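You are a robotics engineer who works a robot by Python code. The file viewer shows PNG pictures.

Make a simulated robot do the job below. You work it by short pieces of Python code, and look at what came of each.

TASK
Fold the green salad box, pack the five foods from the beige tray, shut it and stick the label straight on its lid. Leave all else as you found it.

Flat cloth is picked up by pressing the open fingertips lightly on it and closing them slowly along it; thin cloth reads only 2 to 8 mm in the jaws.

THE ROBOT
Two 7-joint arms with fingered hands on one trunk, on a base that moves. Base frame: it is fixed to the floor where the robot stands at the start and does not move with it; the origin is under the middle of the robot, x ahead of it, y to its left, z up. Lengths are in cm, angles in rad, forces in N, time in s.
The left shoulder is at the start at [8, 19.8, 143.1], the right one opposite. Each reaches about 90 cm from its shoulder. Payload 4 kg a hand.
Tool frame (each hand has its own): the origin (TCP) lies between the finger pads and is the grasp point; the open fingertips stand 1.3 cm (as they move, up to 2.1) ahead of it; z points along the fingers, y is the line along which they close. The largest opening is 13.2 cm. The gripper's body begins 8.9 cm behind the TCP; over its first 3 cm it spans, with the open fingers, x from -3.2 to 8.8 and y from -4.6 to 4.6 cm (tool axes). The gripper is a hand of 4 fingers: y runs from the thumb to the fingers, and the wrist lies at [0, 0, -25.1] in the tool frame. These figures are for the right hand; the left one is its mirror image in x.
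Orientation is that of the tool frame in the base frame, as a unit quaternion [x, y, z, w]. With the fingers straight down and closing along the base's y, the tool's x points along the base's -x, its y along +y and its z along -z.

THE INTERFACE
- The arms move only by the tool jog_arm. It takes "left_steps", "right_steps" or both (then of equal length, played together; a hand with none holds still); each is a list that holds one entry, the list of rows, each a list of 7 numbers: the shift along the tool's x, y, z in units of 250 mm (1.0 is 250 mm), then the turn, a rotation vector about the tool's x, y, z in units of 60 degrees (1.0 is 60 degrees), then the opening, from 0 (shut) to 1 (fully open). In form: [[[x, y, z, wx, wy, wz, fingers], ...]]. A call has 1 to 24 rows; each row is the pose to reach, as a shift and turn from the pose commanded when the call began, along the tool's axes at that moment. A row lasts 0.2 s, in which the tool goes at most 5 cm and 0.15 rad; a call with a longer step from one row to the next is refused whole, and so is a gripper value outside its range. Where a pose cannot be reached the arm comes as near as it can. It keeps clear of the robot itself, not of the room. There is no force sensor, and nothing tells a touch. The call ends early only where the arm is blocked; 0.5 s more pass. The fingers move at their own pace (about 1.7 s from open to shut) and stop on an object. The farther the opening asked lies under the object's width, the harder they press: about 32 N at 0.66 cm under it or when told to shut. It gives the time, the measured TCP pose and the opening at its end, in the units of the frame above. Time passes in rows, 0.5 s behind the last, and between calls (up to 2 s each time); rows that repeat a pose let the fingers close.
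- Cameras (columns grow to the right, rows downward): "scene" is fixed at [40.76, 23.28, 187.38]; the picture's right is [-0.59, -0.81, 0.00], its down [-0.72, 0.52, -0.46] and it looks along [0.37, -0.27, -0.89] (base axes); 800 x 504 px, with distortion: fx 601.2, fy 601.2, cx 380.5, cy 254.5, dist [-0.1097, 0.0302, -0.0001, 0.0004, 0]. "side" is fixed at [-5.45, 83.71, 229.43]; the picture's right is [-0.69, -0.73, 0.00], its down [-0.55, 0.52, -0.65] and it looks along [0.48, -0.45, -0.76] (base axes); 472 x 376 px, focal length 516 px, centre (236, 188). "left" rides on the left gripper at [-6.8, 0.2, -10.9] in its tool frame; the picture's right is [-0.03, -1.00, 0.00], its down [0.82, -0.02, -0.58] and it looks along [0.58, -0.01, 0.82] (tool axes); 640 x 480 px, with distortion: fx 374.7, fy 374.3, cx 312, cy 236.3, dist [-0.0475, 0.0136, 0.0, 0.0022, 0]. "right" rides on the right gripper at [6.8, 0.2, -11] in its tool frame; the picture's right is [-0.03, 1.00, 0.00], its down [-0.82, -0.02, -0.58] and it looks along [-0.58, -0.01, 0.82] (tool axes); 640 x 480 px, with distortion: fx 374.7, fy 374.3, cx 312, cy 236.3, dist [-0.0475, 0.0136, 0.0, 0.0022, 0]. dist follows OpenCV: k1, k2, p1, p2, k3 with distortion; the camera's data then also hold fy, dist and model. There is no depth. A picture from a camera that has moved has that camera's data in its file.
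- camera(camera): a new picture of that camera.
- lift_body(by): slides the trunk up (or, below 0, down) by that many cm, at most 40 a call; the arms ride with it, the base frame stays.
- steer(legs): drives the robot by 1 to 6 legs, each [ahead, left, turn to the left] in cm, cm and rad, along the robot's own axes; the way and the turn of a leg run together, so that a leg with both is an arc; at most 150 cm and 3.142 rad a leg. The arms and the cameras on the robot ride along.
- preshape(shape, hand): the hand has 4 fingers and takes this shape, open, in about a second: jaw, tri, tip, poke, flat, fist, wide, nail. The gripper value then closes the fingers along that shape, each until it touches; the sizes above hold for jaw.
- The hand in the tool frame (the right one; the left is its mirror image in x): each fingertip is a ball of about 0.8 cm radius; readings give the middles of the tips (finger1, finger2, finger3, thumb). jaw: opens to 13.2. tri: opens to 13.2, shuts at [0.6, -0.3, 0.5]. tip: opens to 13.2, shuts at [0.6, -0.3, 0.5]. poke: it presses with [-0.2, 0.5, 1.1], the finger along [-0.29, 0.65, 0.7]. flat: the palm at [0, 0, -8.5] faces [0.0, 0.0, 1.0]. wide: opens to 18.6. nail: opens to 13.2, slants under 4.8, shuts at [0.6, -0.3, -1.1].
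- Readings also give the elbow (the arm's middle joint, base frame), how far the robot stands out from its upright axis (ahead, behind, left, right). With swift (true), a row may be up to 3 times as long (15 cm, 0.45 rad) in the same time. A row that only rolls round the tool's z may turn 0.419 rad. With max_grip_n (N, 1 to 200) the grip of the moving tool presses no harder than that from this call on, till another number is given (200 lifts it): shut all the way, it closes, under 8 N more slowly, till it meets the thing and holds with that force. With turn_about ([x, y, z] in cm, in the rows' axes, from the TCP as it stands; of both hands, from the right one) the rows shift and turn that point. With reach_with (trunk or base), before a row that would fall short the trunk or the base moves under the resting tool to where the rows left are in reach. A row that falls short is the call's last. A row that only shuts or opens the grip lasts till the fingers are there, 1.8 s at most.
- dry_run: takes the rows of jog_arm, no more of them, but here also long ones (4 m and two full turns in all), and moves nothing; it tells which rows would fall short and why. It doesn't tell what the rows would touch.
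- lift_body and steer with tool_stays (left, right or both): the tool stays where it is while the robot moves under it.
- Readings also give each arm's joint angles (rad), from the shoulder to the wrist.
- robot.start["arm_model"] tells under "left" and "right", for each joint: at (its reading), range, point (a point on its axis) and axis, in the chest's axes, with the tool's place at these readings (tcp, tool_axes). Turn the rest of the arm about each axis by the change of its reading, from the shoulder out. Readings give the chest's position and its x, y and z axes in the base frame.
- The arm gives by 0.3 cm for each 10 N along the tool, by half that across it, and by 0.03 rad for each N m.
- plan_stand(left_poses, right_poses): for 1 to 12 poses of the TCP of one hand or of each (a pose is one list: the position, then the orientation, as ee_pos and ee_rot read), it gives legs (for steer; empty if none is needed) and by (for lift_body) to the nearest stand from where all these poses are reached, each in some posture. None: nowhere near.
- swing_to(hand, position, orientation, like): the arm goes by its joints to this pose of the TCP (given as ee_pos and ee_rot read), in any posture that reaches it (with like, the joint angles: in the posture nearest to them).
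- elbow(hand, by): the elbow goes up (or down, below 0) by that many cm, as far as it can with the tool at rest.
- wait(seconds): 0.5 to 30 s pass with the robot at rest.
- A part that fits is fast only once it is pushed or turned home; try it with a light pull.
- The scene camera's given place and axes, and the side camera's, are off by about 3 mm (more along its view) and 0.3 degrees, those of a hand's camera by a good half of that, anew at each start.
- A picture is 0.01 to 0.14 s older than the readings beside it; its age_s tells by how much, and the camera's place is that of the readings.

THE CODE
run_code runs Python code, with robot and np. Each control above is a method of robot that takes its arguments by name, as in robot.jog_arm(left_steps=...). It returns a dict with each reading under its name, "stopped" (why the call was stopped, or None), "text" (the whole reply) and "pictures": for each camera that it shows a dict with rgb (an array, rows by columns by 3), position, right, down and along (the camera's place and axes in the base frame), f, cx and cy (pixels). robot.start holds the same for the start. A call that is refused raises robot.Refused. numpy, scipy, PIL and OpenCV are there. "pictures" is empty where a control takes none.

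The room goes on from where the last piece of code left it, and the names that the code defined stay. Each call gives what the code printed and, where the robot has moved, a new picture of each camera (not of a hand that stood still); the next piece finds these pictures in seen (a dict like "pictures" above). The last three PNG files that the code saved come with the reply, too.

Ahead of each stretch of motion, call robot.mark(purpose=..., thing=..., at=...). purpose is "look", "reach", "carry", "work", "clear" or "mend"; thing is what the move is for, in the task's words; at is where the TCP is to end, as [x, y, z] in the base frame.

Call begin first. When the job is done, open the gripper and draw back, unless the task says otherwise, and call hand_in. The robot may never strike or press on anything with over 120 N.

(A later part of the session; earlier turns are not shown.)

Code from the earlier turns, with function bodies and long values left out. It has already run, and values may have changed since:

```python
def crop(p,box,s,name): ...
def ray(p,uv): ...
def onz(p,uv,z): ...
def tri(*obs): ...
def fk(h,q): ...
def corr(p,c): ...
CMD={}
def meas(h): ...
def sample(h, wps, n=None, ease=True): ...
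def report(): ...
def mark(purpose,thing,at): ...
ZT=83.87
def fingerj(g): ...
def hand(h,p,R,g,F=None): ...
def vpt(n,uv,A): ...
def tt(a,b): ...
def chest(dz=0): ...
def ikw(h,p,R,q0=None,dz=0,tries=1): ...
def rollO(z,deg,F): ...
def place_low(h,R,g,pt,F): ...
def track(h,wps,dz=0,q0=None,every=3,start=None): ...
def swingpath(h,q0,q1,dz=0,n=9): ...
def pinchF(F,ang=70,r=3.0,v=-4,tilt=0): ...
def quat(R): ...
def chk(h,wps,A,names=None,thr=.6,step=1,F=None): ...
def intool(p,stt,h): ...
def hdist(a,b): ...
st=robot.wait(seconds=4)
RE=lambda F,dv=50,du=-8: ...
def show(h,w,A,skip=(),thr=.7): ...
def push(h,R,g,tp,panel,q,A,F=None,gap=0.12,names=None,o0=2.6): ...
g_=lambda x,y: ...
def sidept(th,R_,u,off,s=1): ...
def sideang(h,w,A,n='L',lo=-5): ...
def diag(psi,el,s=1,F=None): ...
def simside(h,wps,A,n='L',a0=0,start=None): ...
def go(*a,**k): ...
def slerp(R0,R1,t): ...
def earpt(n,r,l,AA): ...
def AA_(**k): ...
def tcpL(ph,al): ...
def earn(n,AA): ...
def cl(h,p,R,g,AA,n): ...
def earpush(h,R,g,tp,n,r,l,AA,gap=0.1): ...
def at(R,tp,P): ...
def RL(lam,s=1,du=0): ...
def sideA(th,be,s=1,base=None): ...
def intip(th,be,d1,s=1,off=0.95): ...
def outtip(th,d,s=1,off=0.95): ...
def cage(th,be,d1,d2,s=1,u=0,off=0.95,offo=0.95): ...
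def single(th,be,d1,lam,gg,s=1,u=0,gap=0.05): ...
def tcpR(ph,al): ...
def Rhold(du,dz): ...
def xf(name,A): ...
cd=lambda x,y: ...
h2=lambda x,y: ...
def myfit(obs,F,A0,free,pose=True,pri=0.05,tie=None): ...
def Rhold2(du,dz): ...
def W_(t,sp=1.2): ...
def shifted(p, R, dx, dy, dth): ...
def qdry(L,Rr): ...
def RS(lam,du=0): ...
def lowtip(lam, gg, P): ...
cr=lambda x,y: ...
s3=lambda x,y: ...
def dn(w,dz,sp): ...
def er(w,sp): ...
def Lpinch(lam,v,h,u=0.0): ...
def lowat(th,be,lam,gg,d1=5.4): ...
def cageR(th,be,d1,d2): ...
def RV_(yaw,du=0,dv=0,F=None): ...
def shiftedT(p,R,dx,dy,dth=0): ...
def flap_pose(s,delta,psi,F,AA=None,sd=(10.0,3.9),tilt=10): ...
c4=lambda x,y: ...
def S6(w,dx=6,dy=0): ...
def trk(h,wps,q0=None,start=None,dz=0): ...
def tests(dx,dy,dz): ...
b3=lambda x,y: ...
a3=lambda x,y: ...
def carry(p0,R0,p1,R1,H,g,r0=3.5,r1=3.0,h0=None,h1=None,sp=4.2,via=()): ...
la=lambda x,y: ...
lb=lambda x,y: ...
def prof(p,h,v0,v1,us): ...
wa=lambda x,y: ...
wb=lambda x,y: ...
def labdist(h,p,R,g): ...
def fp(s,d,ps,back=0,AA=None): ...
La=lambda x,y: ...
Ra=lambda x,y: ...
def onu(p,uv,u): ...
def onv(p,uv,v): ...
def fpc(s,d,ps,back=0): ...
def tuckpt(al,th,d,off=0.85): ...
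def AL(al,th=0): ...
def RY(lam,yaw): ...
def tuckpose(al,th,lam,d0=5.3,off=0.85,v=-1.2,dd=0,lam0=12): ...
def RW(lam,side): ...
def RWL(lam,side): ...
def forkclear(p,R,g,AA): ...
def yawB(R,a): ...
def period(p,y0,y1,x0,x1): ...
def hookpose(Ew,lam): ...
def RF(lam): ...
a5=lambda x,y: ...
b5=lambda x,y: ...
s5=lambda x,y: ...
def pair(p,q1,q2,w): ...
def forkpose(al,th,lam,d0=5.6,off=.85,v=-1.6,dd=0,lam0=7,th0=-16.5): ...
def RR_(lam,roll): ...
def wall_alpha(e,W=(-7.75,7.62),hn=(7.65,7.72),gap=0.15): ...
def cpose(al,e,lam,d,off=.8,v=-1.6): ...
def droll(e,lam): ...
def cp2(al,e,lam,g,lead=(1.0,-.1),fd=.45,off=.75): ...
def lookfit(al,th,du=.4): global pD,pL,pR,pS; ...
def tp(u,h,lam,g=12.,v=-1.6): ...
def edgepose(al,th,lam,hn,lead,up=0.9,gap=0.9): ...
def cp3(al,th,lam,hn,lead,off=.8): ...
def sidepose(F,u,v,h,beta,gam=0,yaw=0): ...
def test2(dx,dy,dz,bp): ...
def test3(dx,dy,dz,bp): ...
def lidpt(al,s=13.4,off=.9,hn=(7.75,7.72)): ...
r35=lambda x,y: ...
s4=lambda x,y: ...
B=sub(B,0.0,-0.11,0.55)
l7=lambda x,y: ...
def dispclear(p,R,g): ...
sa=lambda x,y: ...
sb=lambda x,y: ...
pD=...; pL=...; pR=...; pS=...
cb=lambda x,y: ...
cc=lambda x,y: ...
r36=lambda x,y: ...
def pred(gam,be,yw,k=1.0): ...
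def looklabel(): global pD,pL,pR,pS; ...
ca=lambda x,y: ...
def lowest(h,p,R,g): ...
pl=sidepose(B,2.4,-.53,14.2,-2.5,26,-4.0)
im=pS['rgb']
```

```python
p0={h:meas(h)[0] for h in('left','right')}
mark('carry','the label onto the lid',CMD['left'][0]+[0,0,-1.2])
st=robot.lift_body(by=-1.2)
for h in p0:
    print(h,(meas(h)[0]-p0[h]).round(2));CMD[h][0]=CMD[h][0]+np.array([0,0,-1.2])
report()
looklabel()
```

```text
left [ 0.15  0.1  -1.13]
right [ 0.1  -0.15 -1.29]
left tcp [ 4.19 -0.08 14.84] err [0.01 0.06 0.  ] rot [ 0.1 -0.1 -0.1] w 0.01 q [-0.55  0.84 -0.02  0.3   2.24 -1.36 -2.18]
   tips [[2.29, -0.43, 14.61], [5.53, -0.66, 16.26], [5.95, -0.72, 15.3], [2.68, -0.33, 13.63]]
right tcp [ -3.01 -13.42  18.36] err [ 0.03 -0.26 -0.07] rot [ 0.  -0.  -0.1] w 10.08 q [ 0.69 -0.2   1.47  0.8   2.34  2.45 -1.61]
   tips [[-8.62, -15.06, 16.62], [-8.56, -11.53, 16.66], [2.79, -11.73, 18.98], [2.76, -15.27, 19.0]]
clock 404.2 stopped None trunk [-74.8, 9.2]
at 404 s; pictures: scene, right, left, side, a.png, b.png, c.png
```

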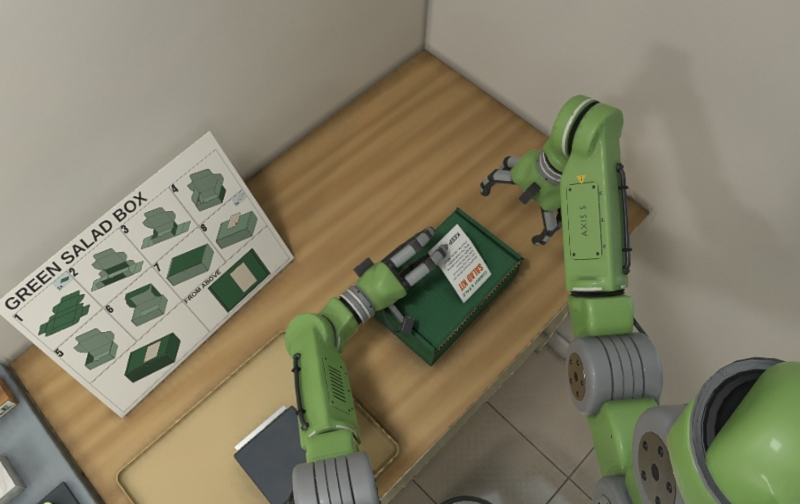

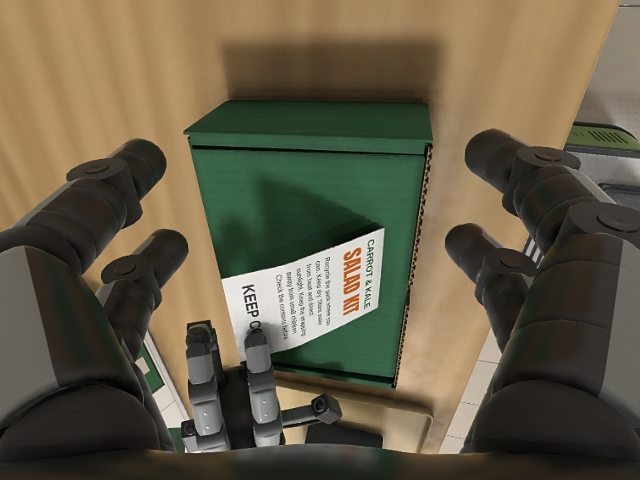

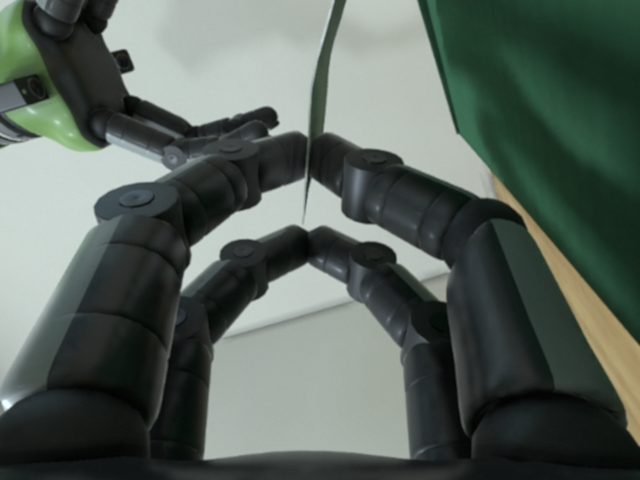

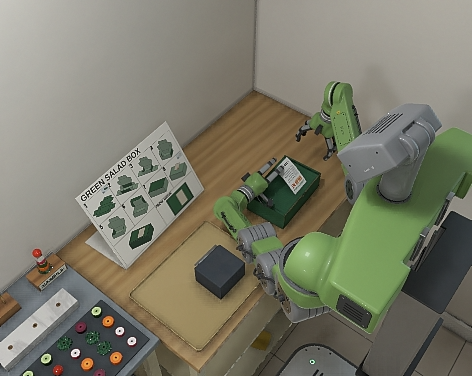

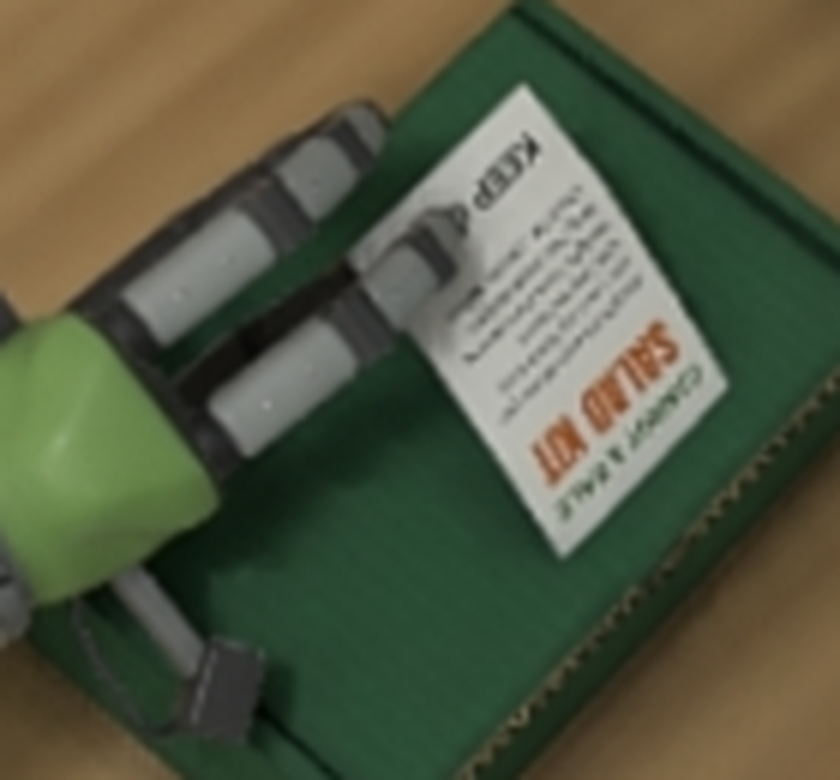

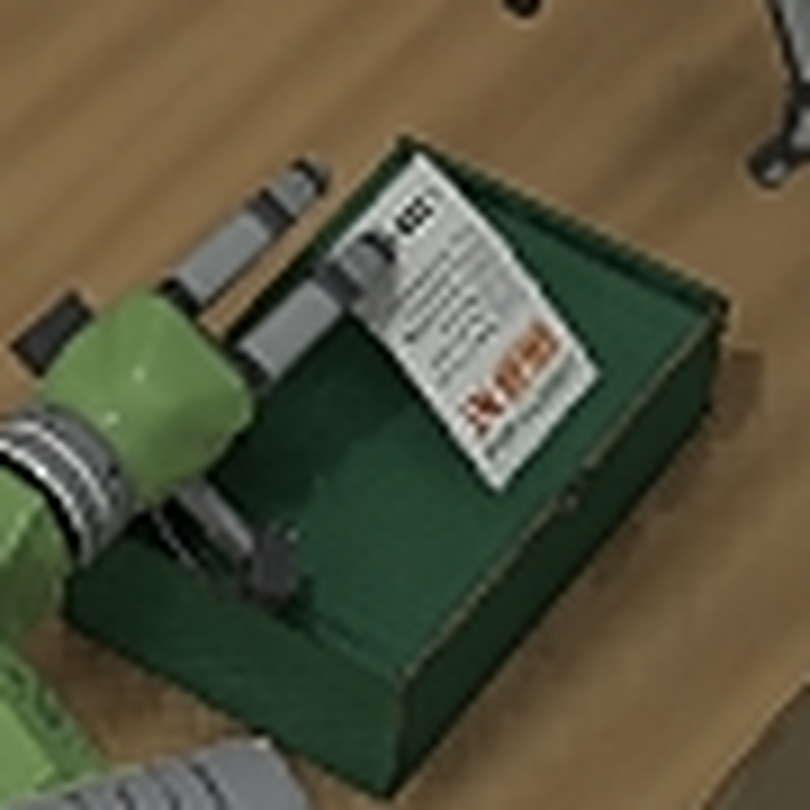

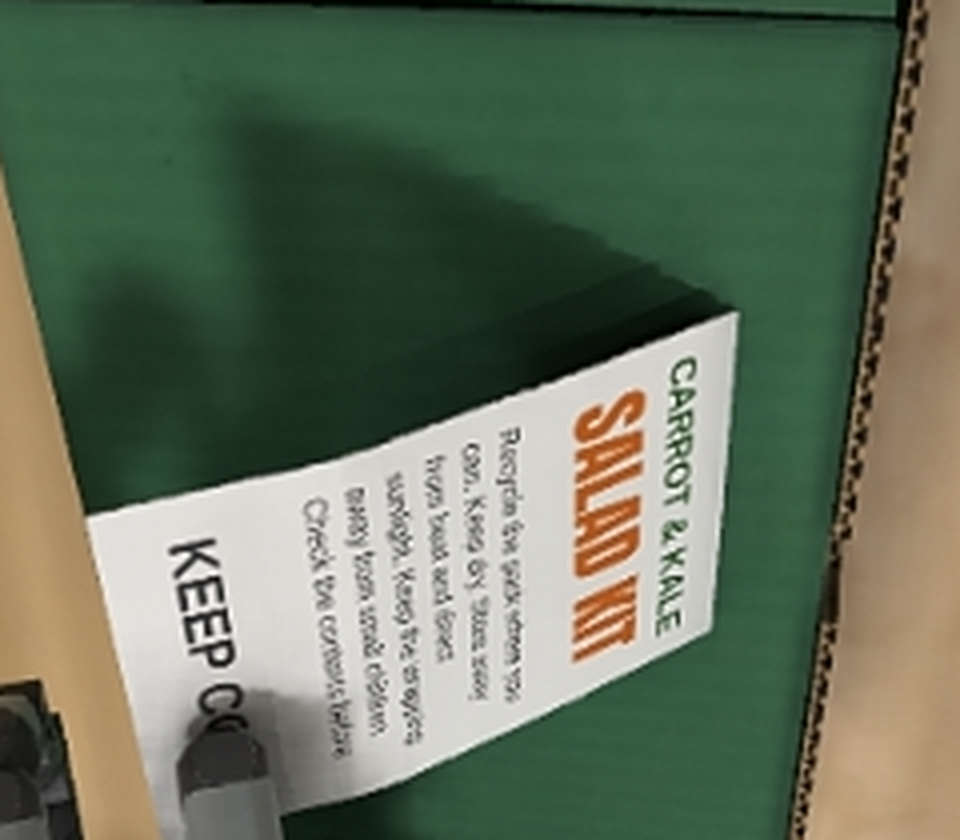

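```python
for nm,(a,b,c) in dict(nL=((562,559),(499,492),(711,632)),nR=((729,384),(599,373),(739,311)),fR=((524,84),(417,153),(85,518))).items():
    X,res=tri((pS,ca(*a)),(pD,cb(*b)),(pR,cc(*c)))
    print(nm,np.round(B.inv(X),2),res,B.inv(onz(pR,cc(*c),ZT+7.56)).round(2))
print([np.round(B.inv(onz(pR,cc(*q),ZT+7.5)),2) for q in [(918,20),(855,450),(797,830)]])
def rp(u,h,v=-2.0,lam=-3,g=0.):
    "right hand; u,h: centre of the far tips"
    R=RF(lam);return B([u,v,h])-R@np.array([0,-(g/2+.8),0.5]),R,g
wps=[rp(-5.6,14.0,-6.0,2,2.5),rp(-5.5,11.0,-2.6,-2,0),rp(-4.9,8.2,-2.1,-3,0,)]
seq=sample('right',wps);q=np.array(st['right_joint angles'])
for w in seq:
    e,q=ikw('right',w[0],w[1],q);print(B.inv(w[0]).round(1),round(w[2],1),round(e,2),q.round(2),np.round(fk('right',q)[2][2],1),hdist(CMD['left'],w))
print(qdry(None,wps))
```

```text
nL [-5.47  1.86  7.53] [array([0.4, 0.5]), array([-0.1, -0.2]), array([-0.7, -0.2])] [-5.53  1.84  7.56]
nR [-5.44 -5.79  7.45] [array([0.3, 0.5]), array([ 0. , -0.1]), array([-1.1, -0.1])] [-5.52 -5.87  7.56]
fR [ 3.59 -5.83 14.36] [array([-0.3,  0.2]), array([0.2, 0.1]), array([-1.3,  0. ])] [7.68 0.73 7.56]
[array([ -7.74, -11.22,   7.5 ]), array([-7.76, -3.07,  7.5 ]), array([-7.78,  7.72,  7.5 ])]
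[ -3.9 -11.8  17.7] 8.6 0.0 [ 0.66 -0.27  1.5   0.82  2.3   2.47 -1.62] [  4.4 -17.  -16.2] (8.6, 'F3.0', 'T3.0')
[ -4.8 -10.5  16.9] 7.2 0.0 [ 0.64 -0.33  1.53  0.83  2.26  2.49 -1.62] [  3.5 -16.5 -15.9] (7.3, 'F3.0', 'T3.0')
[-5.7 -9.1 16.2] 5.8 0.0 [ 0.62 -0.39  1.56  0.85  2.23  2.5  -1.62] [  2.6 -16.  -15.5] (6.5, 'F3.0', 'T2.6')
[-6.5 -7.8 15.4] 4.3 0.0 [ 0.59 -0.45  1.59  0.86  2.19  2.52 -1.61] [  1.8 -15.6 -15.1] (5.7, 'F3.0', 'T2.0')
[-7.4 -6.4 14.7] 2.9 0.0 [ 0.56 -0.51  1.61  0.88  2.16  2.53 -1.61] [  0.9 -15.4 -14.6] (5.6, 'F3.0', 'T1.8')
[-7.1 -4.6 13.3] 1.5 0.0 [ 0.51 -0.51  1.59  0.88  2.14  2.53 -1.56] [  0.6 -15.7 -14.6] (4.2, 'F2.2', 'T1.0')
[-6.3 -2.7 11.6] 0.1 0.0 [ 0.44 -0.49  1.54  0.86  2.12  2.52 -1.5 ] [  0.7 -16.4 -14.8] (2.4, 'F2.2', 'T1.0')
[-5.7 -2.1  8.7] 0.0 0.0 [ 0.41 -0.44  1.43  0.86  2.17  2.45 -1.42] [  1.4 -16.9 -15.2] (1.7, 'F2.0', 'T0.4')
every row is in reach
at 404 s; pictures: scene, side
```

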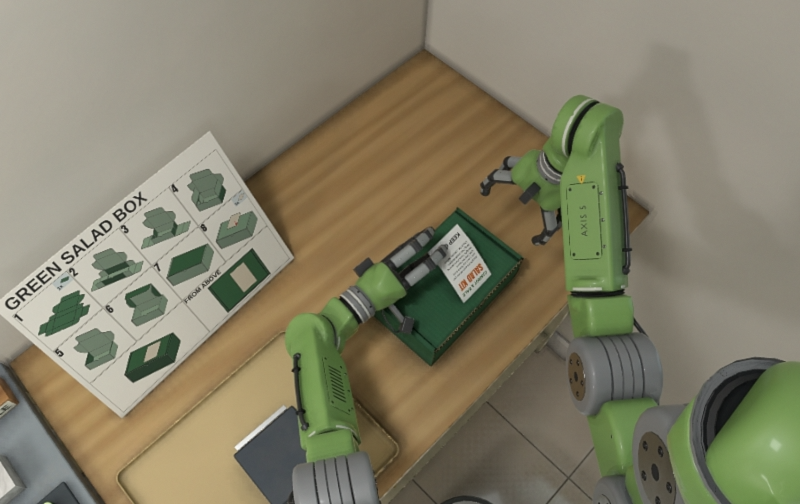

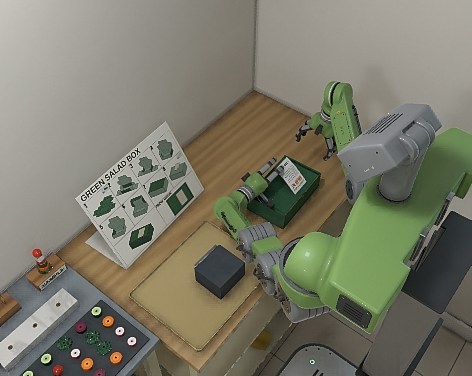

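```python
wR=[(*rp(-5.6,14.0,-6.0,2,2.5),-5),(*rp(-5.3,10.6,-2.4,-2,0),-2),(*rp(-4.8,8.9,-2.0,-3,0),-2),(*rp(-4.7,8.12,-2.0,-3,0),-3)]
pl=CMD['left'][0]+B.d([-0.5,0,0])
wL=[(CMD['left'][0],CMD['left'][1],0.,-8),(pl,CMD['left'][1],0.,-3),(pl,CMD['left'][1],0.,-1)]
print(qdry(wL,wR))
mark('work','press the near end of the label on the lid',wR[-1][0])
go(wL,wR)
looklabel()
```

```text
every row is in reach
left tcp [ 3.71 -0.02 14.89] err [0.02 0.13 0.05] rot [ 0.1 -0.1 -0.1] w 0.01 q [-0.55  0.75  0.08  0.34  2.21 -1.34 -2.14]
   tips [[1.81, -0.36, 14.66], [5.04, -0.6, 16.31], [5.47, -0.65, 15.35], [2.2, -0.26, 13.68]]
right tcp [-5.28 -2.32  8.98] err [ 0.19 -0.32  0.32] rot [-0.  -0.3 -0.3] w 0.0 q [ 0.41 -0.38  1.32  0.97  2.1   2.55 -1.49]
   tips [[-5.85, -4.06, 8.43], [-5.75, -0.55, 8.4], [-4.83, -0.55, 8.46], [-4.82, -4.17, 8.56]]
clock 407.1 stopped None trunk [-74.8, 9.2]
at 407 s; pictures: scene, right, left, side, a.png, b.png, c.png
```

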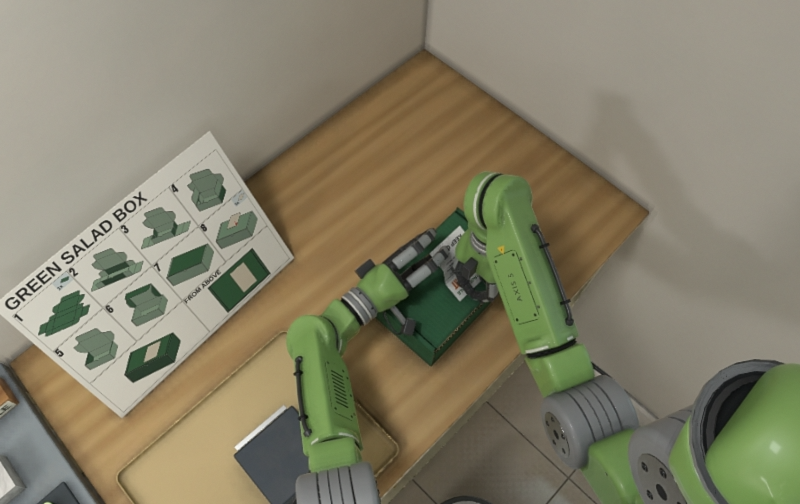

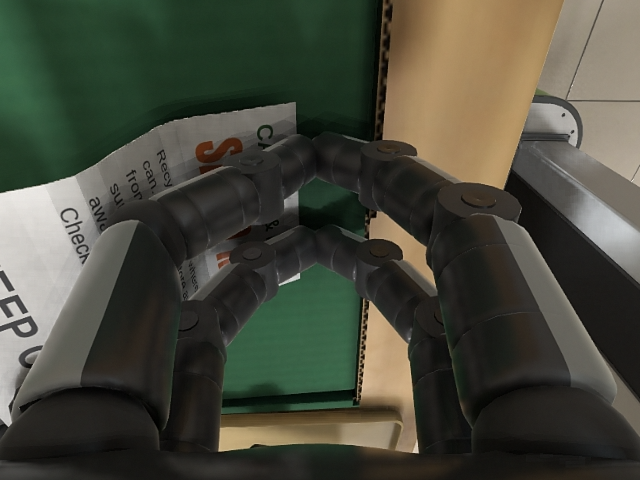

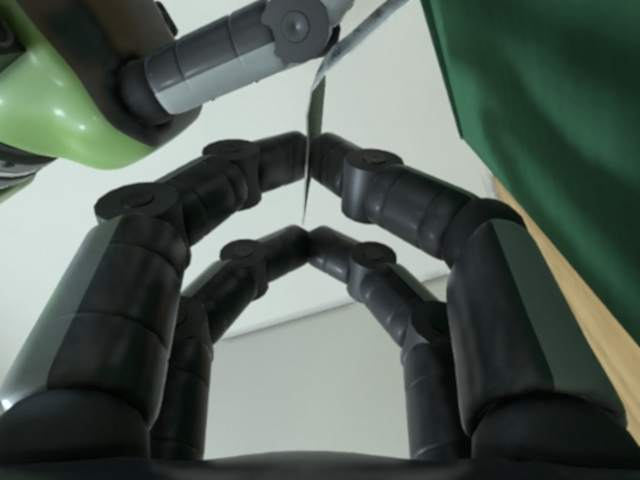

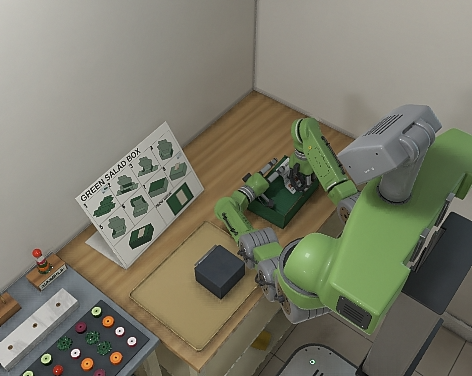

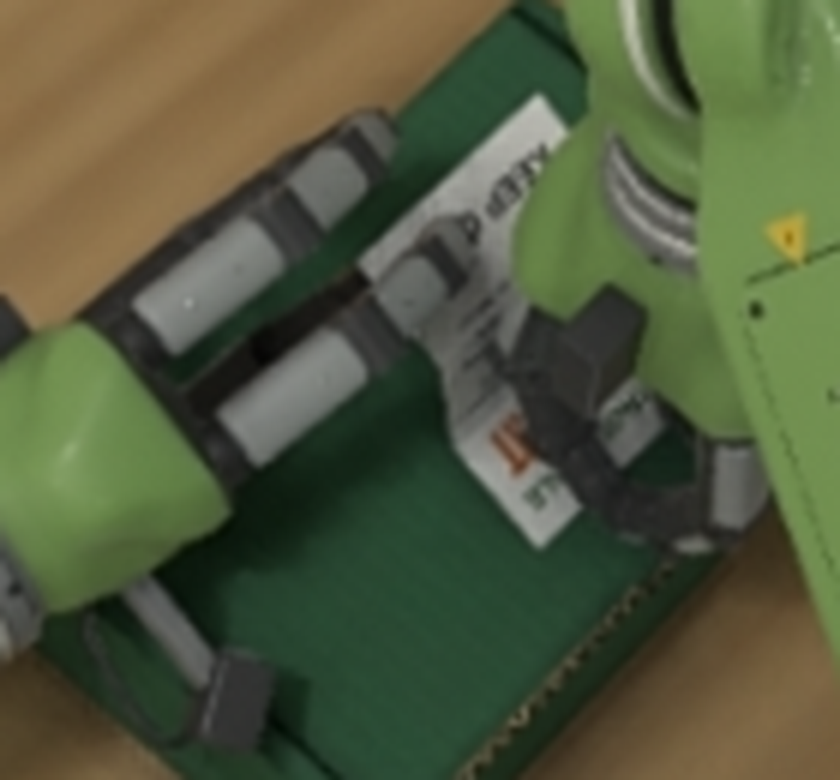

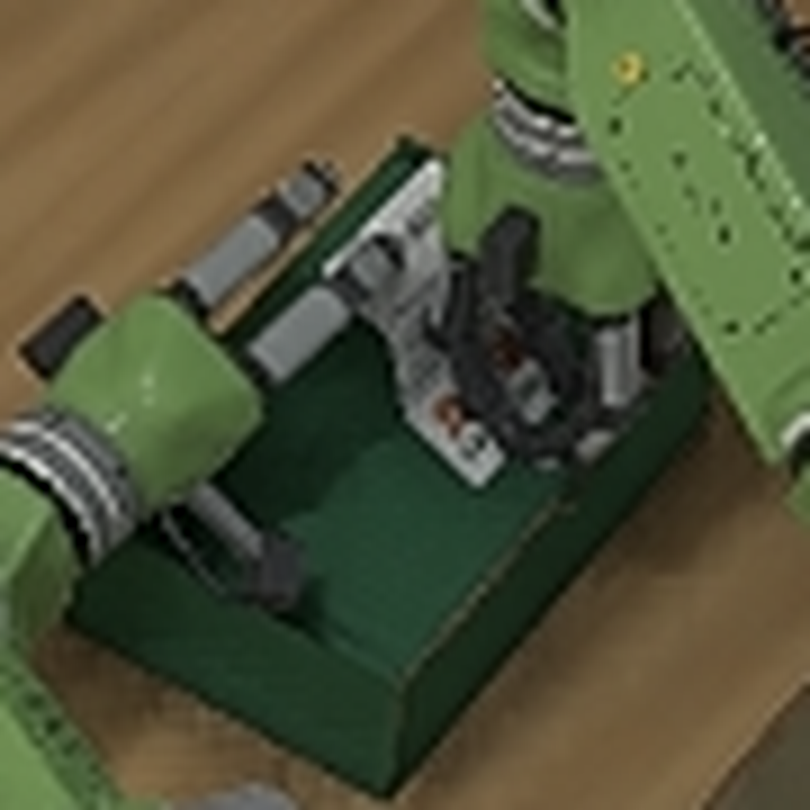

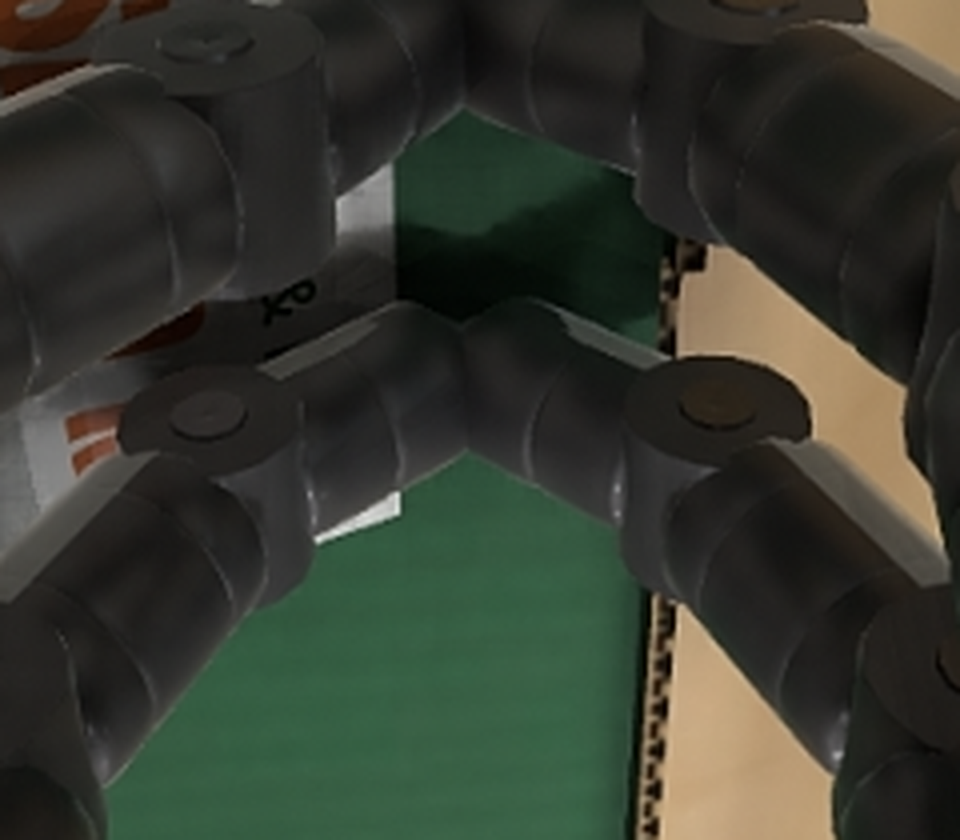

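```python
crop(pR,(140,80,400,300),4.5,'/tmp/a.png')
X,res=tri((pS,ca(541,549)),(pD,cb(479,488)),(pR,cc(401,514)));print(B.inv(X).round(2),res)
for q in [(296,102),(297,132),(298.3,200),(299.8,278),(170,121),(230,112)]:
    print(q,B.inv(onz(pR,np.array(q,float),ZT+7.56)).round(2))
print([B.inv(onz(pR,np.array(q,float),ZT+7.5)).round(2) for q in [(391,5),(383,130),(367,310),(362,400)]])
print(B.inv(onz(pS,ca(541,549),ZT+7.56)).round(2), B.inv(onz(pS,ca(455,445),ZT+7.9)).round(2))
X,res=tri((pS,ca(455,445)),(pD,cb(405,418)));print(B.inv(X).round(2),res)
```

```text
[-4.69  2.03  7.43] [array([-0.3,  0.2]), array([-0.1, -0.2]), array([ 1.5, -0.9])]
(296, 102) [-4.84 -5.68  7.56]
(297, 132) [-4.82 -4.67  7.56]
(298.3, 200) [-4.74 -2.    7.56]
(299.8, 278) [-4.62  1.95  7.56]
(170, 121) [-0.62 -5.25  7.56]
(230, 112) [-2.65 -5.45  7.56]
[array([-7.73, -8.35,  7.5 ]), array([-7.79, -4.59,  7.5 ]), array([-7.75,  4.28,  7.5 ]), array([-7.92, 12.13,  7.5 ])]
[-4.72  2.02  7.56] [-0.86  1.38  7.9 ]
[-1.02  1.69  8.66] [array([-0.1, -0. ]), array([0., 0.])]
at 407 s; pictures: a.png
```

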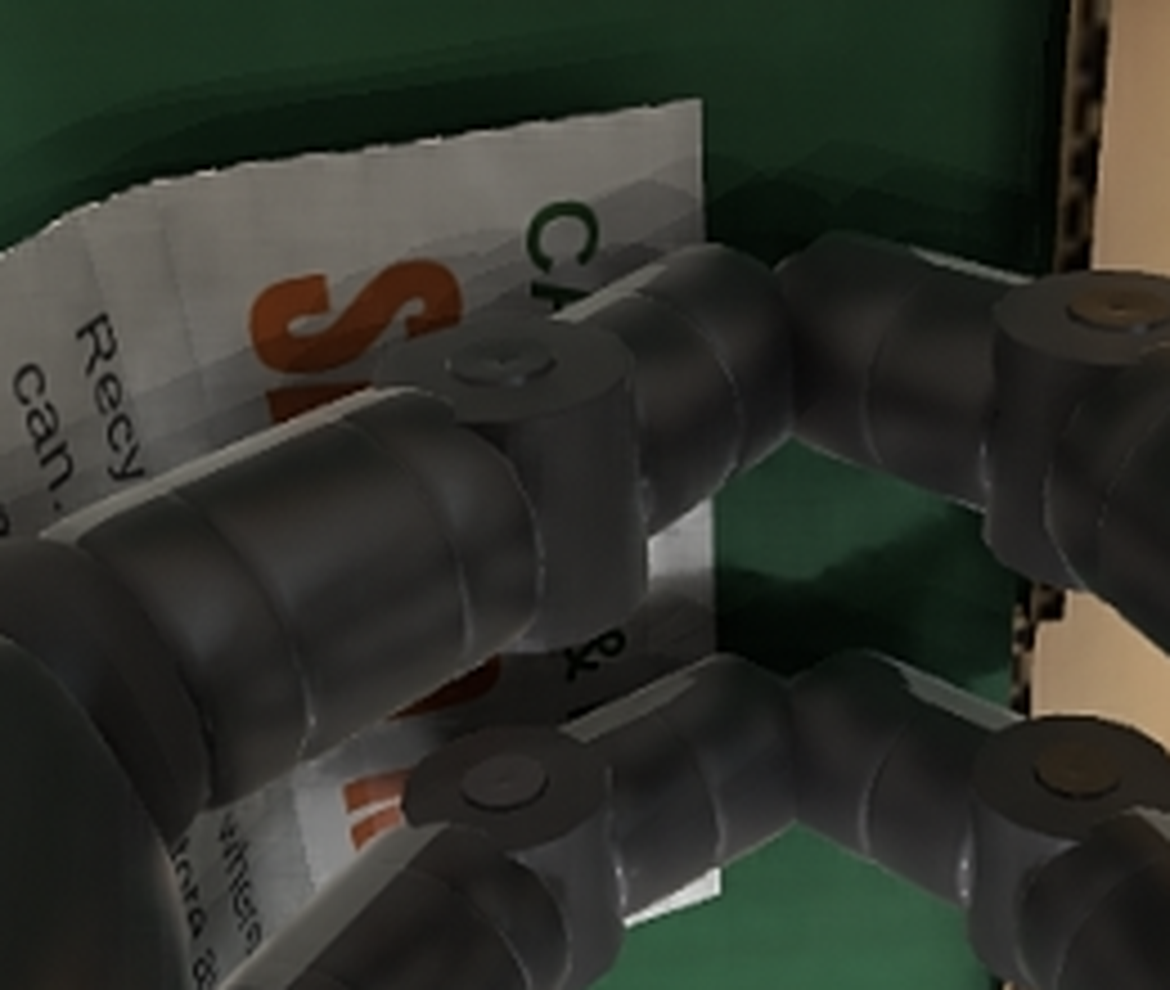

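```python
def onv(p,uv,v):
    d=B.R.T@ray(p,np.array(uv,float));o=B.inv(p['position']);return o+d*(v-o[1])/d[1]
crop(pR,(0,80,320,440),3,'/tmp/a.png')
crop(pS,(420,240,480,310),14,'/tmp/b.png')
crop(pL,(220,0,460,240),4,'/tmp/c.png')
for q in [(296,102),(230,112),(170,121),(150,131),(110,153),(80,175),(40,185),(0,191)]:
    print(q,onv(pR,q,-5.7).round(2))
for q in [(541,549),(500,500),(455,445),(447,405),(437,365),(415,335),(358,268)]:
    print(q,onv(pS,ca(*q),1.9).round(2))
for q in [(479,488),(440,452),(405,418),(395,370),(385,335),(355,305),(323,272)]:
    print(q,onv(pD,cb(*q),1.9).round(2))
X,res=tri((pS,ca(358,268)),(pD,cb(323,272)));print(B.inv(X).round(2),res)
```

```text
(296, 102) [-4.84 -5.7   7.65]
(230, 112) [-2.8  -5.7   8.41]
(170, 121) [-1.11 -5.7   9.01]
(150, 131) [-0.77 -5.7   9.81]
(110, 153) [-0.24 -5.7  11.28]
(80, 175) [-0.05 -5.7  12.48]
(40, 185) [ 0.63 -5.7  12.87]
(0, 191) [ 1.38 -5.7  13.05]
(541, 549) [-4.67  1.9   7.26]
(500, 500) [-2.99  1.9   8.15]
(455, 445) [-1.16  1.9   9.19]
(447, 405) [-0.63  1.9  11.12]
(437, 365) [-0.05  1.9  12.9 ]
(415, 335) [ 0.83  1.9  13.56]
(358, 268) [ 3.03  1.9  14.67]
(479, 488) [-4.67  1.9   7.17]
(440, 452) [-2.81  1.9   8.04]
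(405, 418) [-1.12  1.9   8.92]
(395, 370) [-0.47  1.9  11.3 ]
(385, 335) [ 0.11  1.9  12.94]
(355, 305) [ 1.54  1.9  13.73]
(323, 272) [ 3.06  1.9  14.62]
[ 3.07  1.87 14.58] [array([-0., -0.]), array([0., 0.])]
at 407 s; pictures: a.png, b.png, c.png
```

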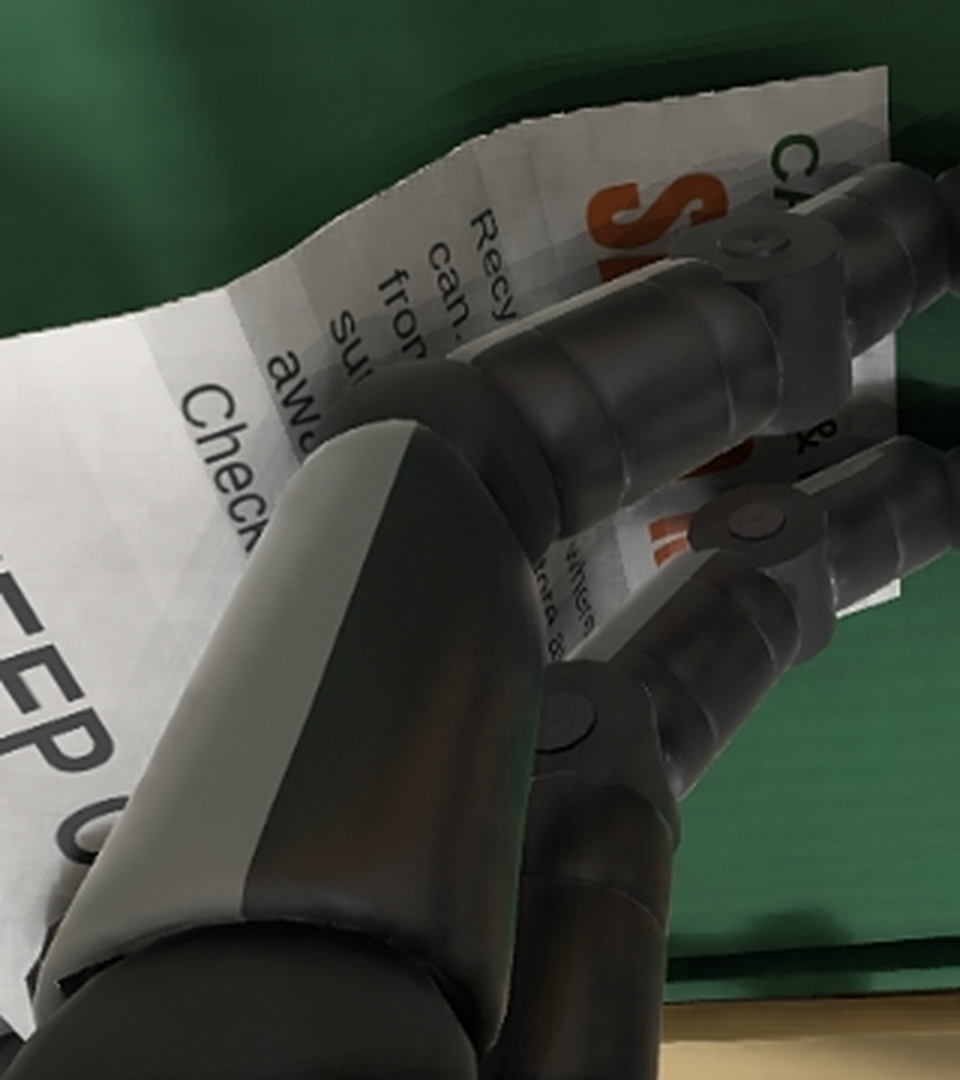

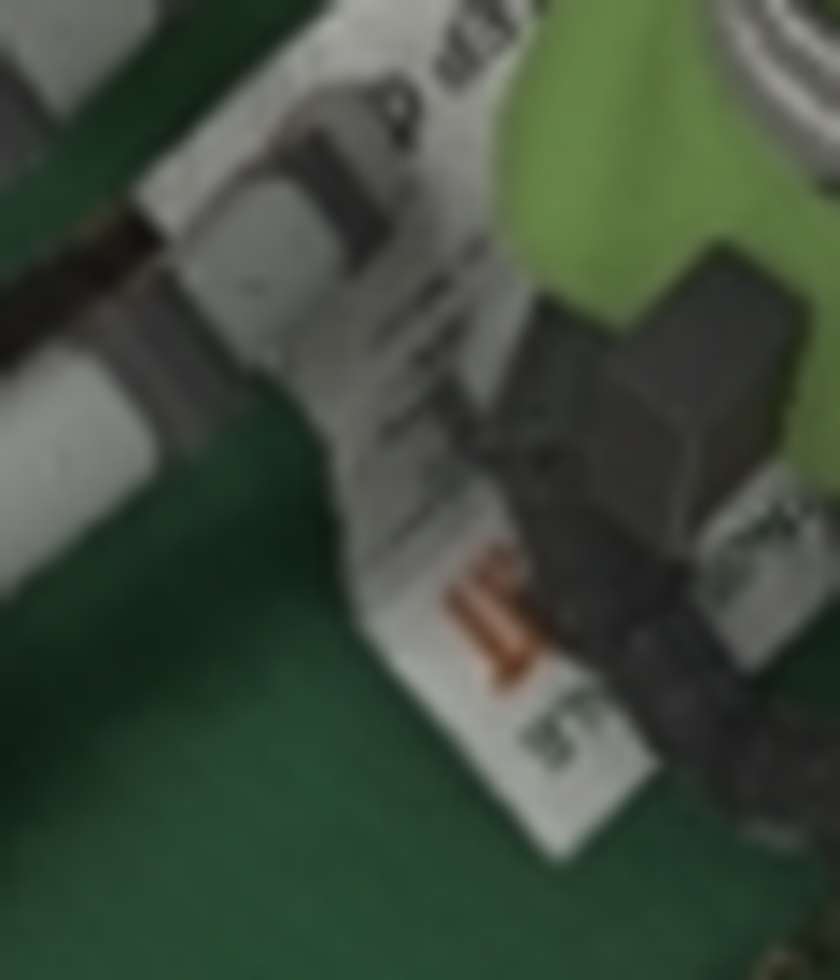

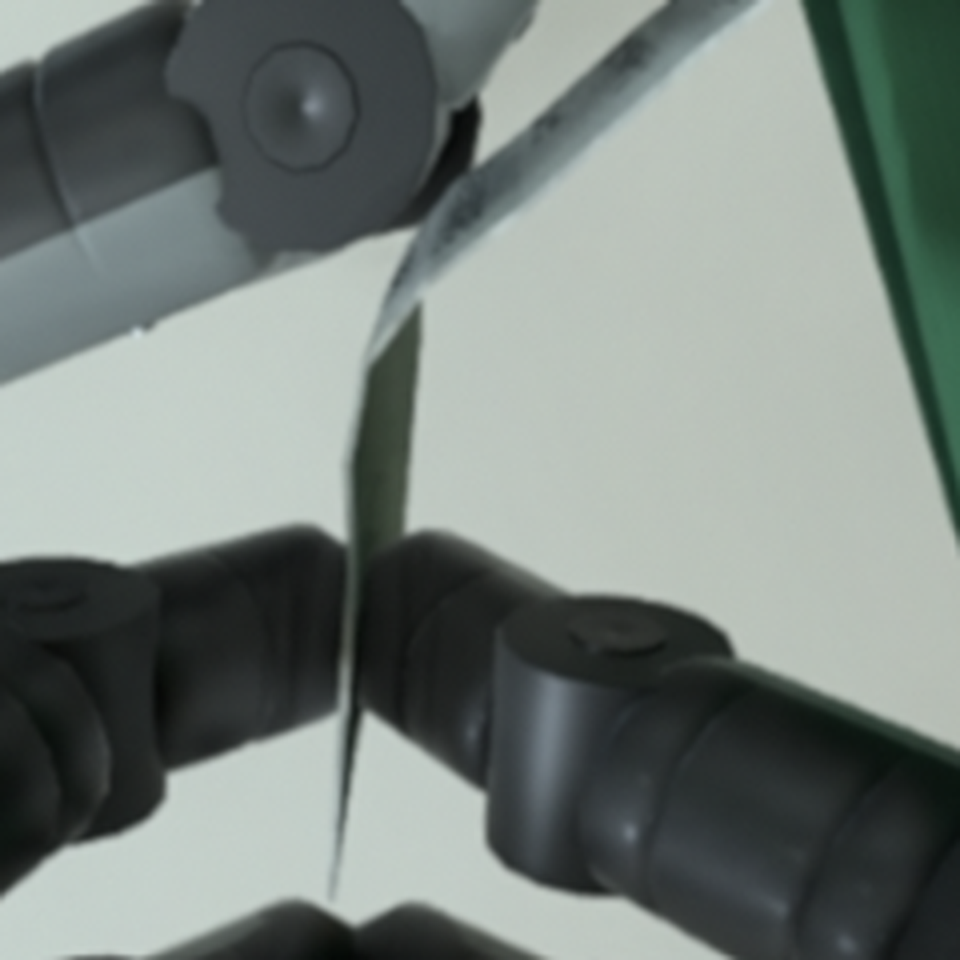

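```python
wR=[(*rp(-5.2,9.0,-1.8,-1,0),-1),(*rp(-5.2,9.6,-1.8,1,1.0),-1),(*rp(-5.0,9.7,-1.8,3,3.0),-2)]
seq=sample('right',wR);q=np.array(st['right_joint angles'])
for w in seq:
    e,q=ikw('right',w[0],w[1],q);print(B.inv(w[0]).round(1),round(w[2],1),round(e,2),q.round(2),np.round(fk('right',q)[2][2],1),hdist(CMD['left'],w))
print(qdry(None,wR))
mark('mend','let the label edge settle back on the lid',wR[-1][0])
go(None,wR)
looklabel();crop(pR,(0,60,400,340),2.5,'/tmp/c.png')
```

```text
[-6.  -1.8  9.5] 0.0 0.0 [ 0.42 -0.44  1.35  1.03  2.11  2.55 -1.49] [  1.4 -16.8 -15.2] (1.6, 'F2.0', 'T0.6')
[-6.5 -1.8 10.1] 1.0 0.0 [ 0.44 -0.49  1.36  1.09  2.14  2.54 -1.5 ] [  0.7 -16.4 -14.8] (2.0, 'F2.0', 'T0.8')
[-6.9 -1.8 10.1] 2.0 0.0 [ 0.45 -0.51  1.35  1.14  2.16  2.52 -1.49] [  0.4 -16.1 -14.6] (2.4, 'F2.0', 'T0.8')
[-7.3 -1.8 10.1] 3.0 0.0 [ 0.46 -0.54  1.34  1.18  2.18  2.51 -1.49] [  0.1 -15.9 -14.4] (2.6, 'F2.2', 'T1.0')
every row is in reach
left tcp [ 3.76 -0.21 14.87] err [ 0.08 -0.06  0.03] rot [ 0.1 -0.1 -0.1] w 0.01 q [-0.55  0.74  0.09  0.34  2.21 -1.34 -2.14]
   tips [[1.86, -0.56, 14.64], [5.1, -0.79, 16.29], [5.52, -0.84, 15.33], [2.25, -0.46, 13.66]]
right tcp [-7.25 -1.91 10.06] err [ 0.07 -0.11 -0.02] rot [ 0.2  0.2 -0.2] w 2.95 q [ 0.46 -0.54  1.35  1.17  2.17  2.52 -1.49]
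   tips [[-9.5, -3.74, 9.46], [-9.49, -0.04, 9.41], [-4.86, -0.1, 9.74], [-4.99, -3.75, 9.63]]
clock 409.2 stopped None trunk [-74.8, 9.2]
at 409 s; pictures: scene, right, side, a.png, b.png, c.png
```

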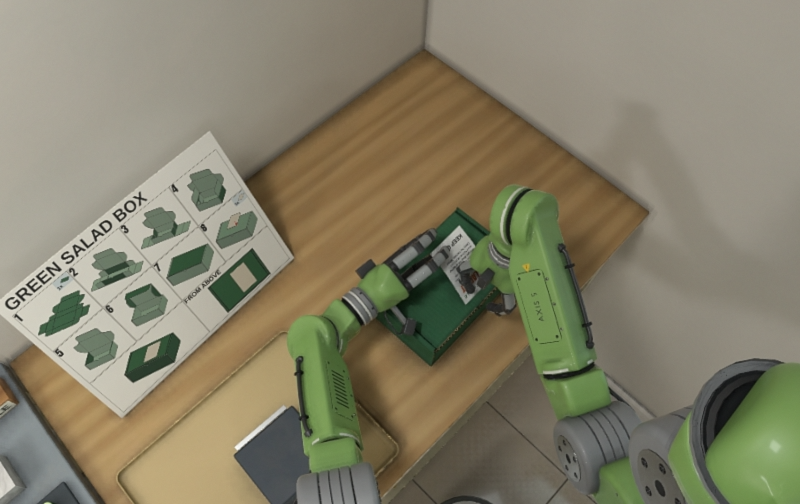

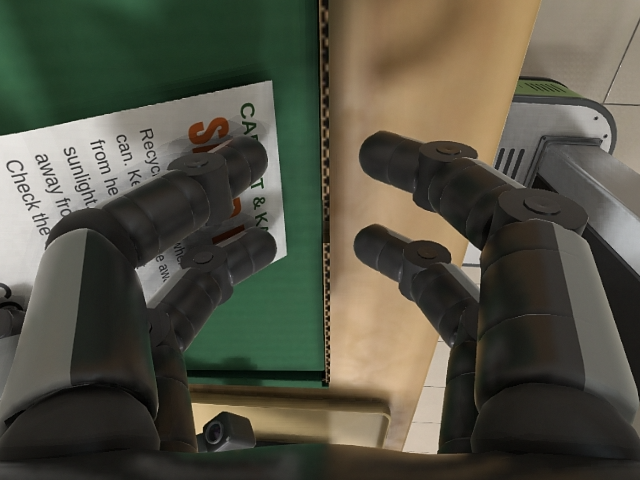

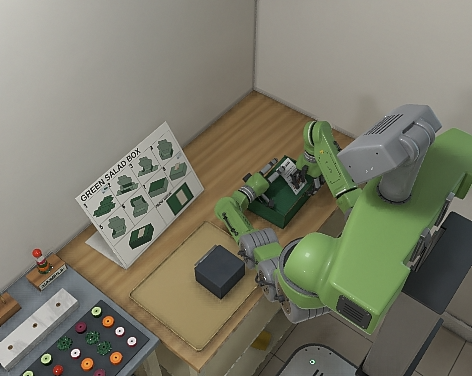

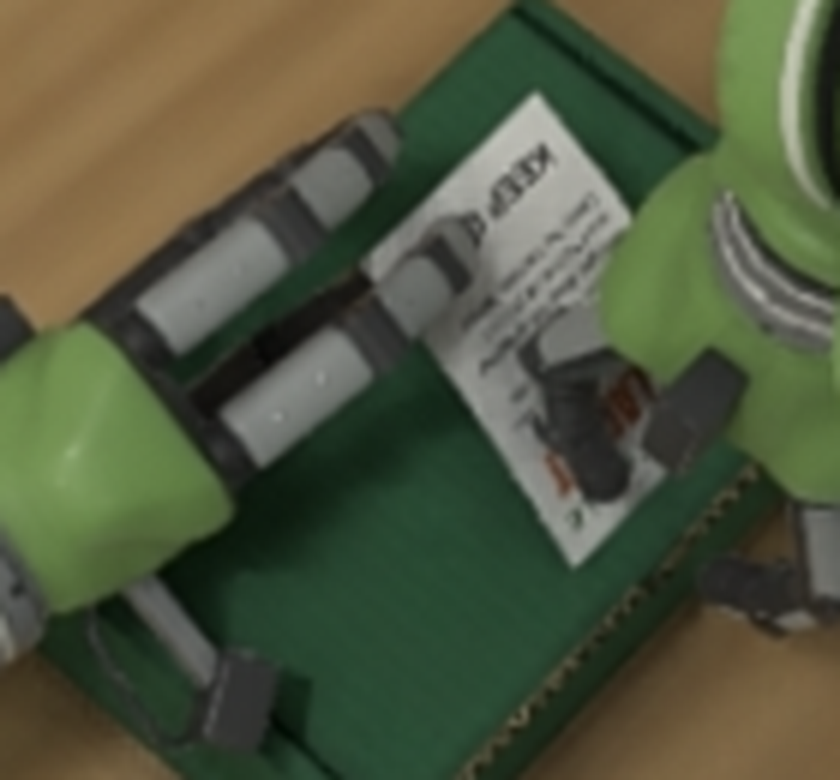

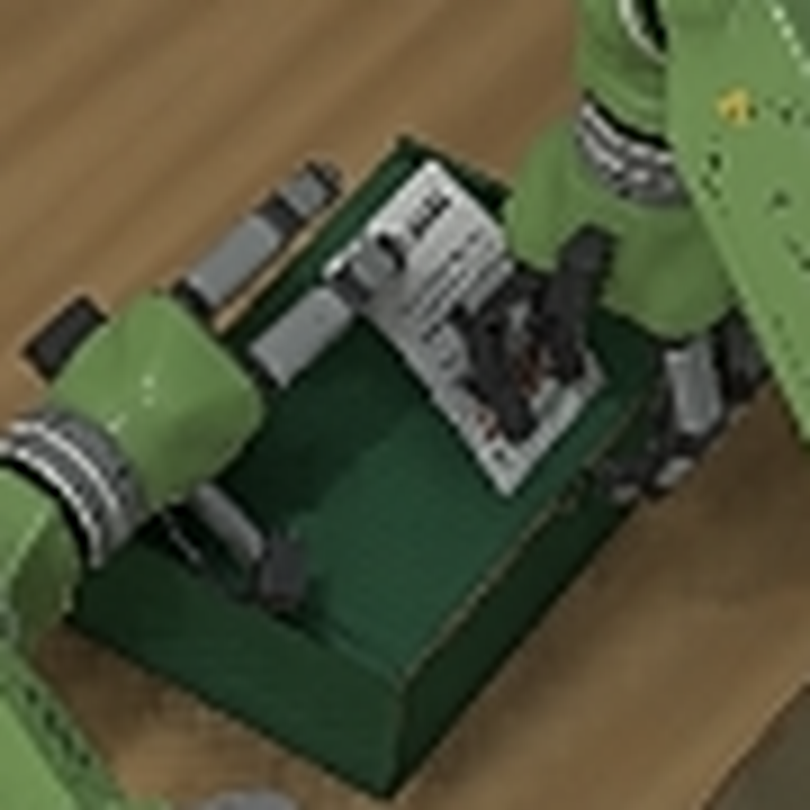

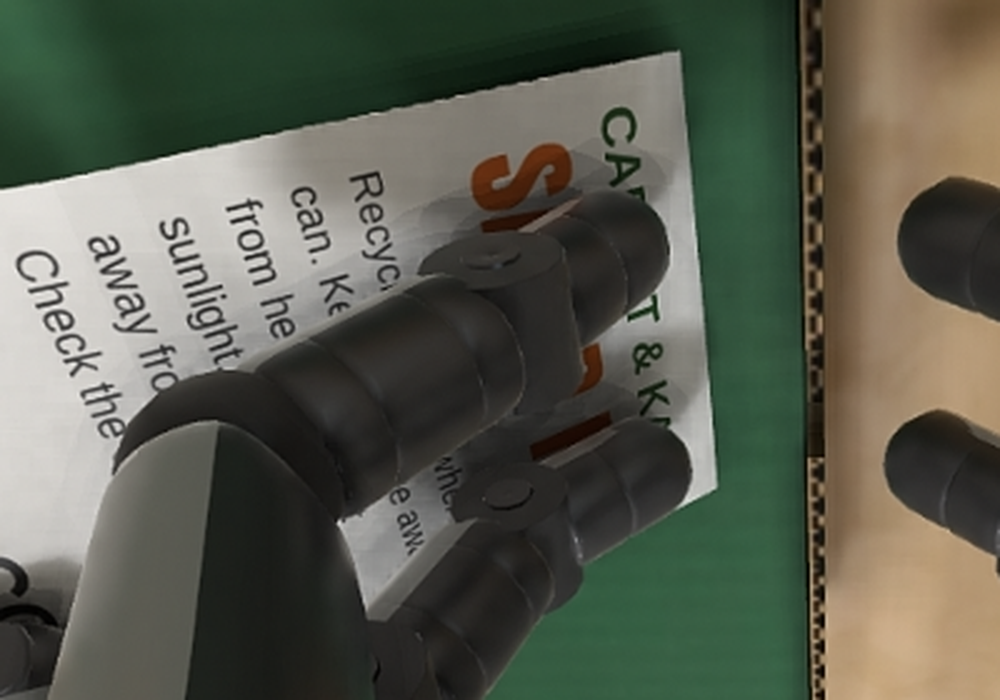

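```python
cq=lambda x,y: np.array([0+(x+.5)/2.5-.5,60+(y+.5)/2.5-.5])
for q in [(680,51),(717,489)]: print(B.inv(onz(pR,cq(*q),ZT+7.56)).round(2))
print([B.inv(onz(pR,cq(*q),ZT+7.5)).round(2) for q in [(822,10),(824,350),(825,690)]])
print([B.inv(onz(pR,cq(*q),ZT+7.5)).round(2) for q in [(797,10),(803,350),(806,690)]])
X,res=tri((pS,ca(575,570)),(pD,cb(507,497)),(pR,cq(717,489)));print(B.inv(X).round(2),res)
X,res=tri((pD,cb(607,380)),(pR,cq(680,51)));print(B.inv(X).round(2),res)
X,res=tri((pS,ca(537,92)),(pD,cb(430,160)));print(B.inv(X).round(2),res)
```

```text
[-5.63 -5.73  7.56]
[-5.63  2.04  7.56]
[array([-7.6 , -6.21,  7.5 ]), array([-7.62, -0.9 ,  7.5 ]), array([-7.63,  7.73,  7.5 ])]
[array([-7.27, -6.21,  7.5 ]), array([-7.27, -0.9 ,  7.5 ]), array([-7.21,  7.74,  7.5 ])]
[-5.82  1.92  7.62] [array([-0.4,  0. ]), array([-0.2, -0.3]), array([ 3.7, -1.1])]
[-5.73 -5.71  7.33] [array([-0.3, -0.2]), array([ 3.7, -1.1])]
[ 3.28 -6.19 13.88] [array([0., 0.]), array([-0., -0.])]
at 409 s; pictures: none, as the robot has not moved
```

```python
pl,Rl,_=CMD['left']
wL=[(pl,Rl,0.,-1),(pl,Rl,2.4,-2),(pl,Rl,2.4,-5)]
wR=[(*rp(-4.55,9.55,-1.8,2,3.0),-1),(*rp(-4.5,9.2,-1.8,2,3.0),-2),(*rp(-4.5,8.45,-1.8,2,3.0),-2),(*rp(-4.5,8.0,-1.8,2,3.0),-2),(*rp(-4.5,8.0,-1.8,2,3.0),-1)]
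print(qdry(wL,wR),lowest('left',pl,Rl,2.4),hdist((pl,Rl,2.4),wR[-1][:3]))
mark('work','press the near end of the label on the lid',wR[-1][0])
go(wL,wR)
looklabel();crop(pR,(0,60,400,340),2.5,'/tmp/c.png')
```

```text
every row is in reach (8.85, 'T1.0') (2.4, 'F2.2', 'T0.4')
left tcp [ 3.59 -0.16 14.89] err [-0.1  -0.01  0.05] rot [ 0.1 -0.1 -0.1] w 2.57 q [-0.55  0.75  0.08  0.34  2.21 -1.34 -2.14]
   tips [[1.1, -0.36, 15.74], [4.18, -0.57, 17.49], [6.02, -1.02, 13.94], [2.99, -0.78, 12.05]]
right tcp [-6.49 -1.87  8.96] err [ 0.32 -0.07  0.54] rot [ 0.1 -0.6  0. ] w 3.04 q [ 0.45 -0.5   1.29  1.16  2.2   2.48 -1.45]
   tips [[-8.74, -3.71, 8.37], [-8.74, -0.01, 8.31], [-4.22, -0.13, 8.52], [-4.24, -3.65, 8.53]]
clock 411.3 stopped None trunk [-74.8, 9.2]
at 411 s; pictures: scene, right, left, side, a.png, b.png, c.png
```

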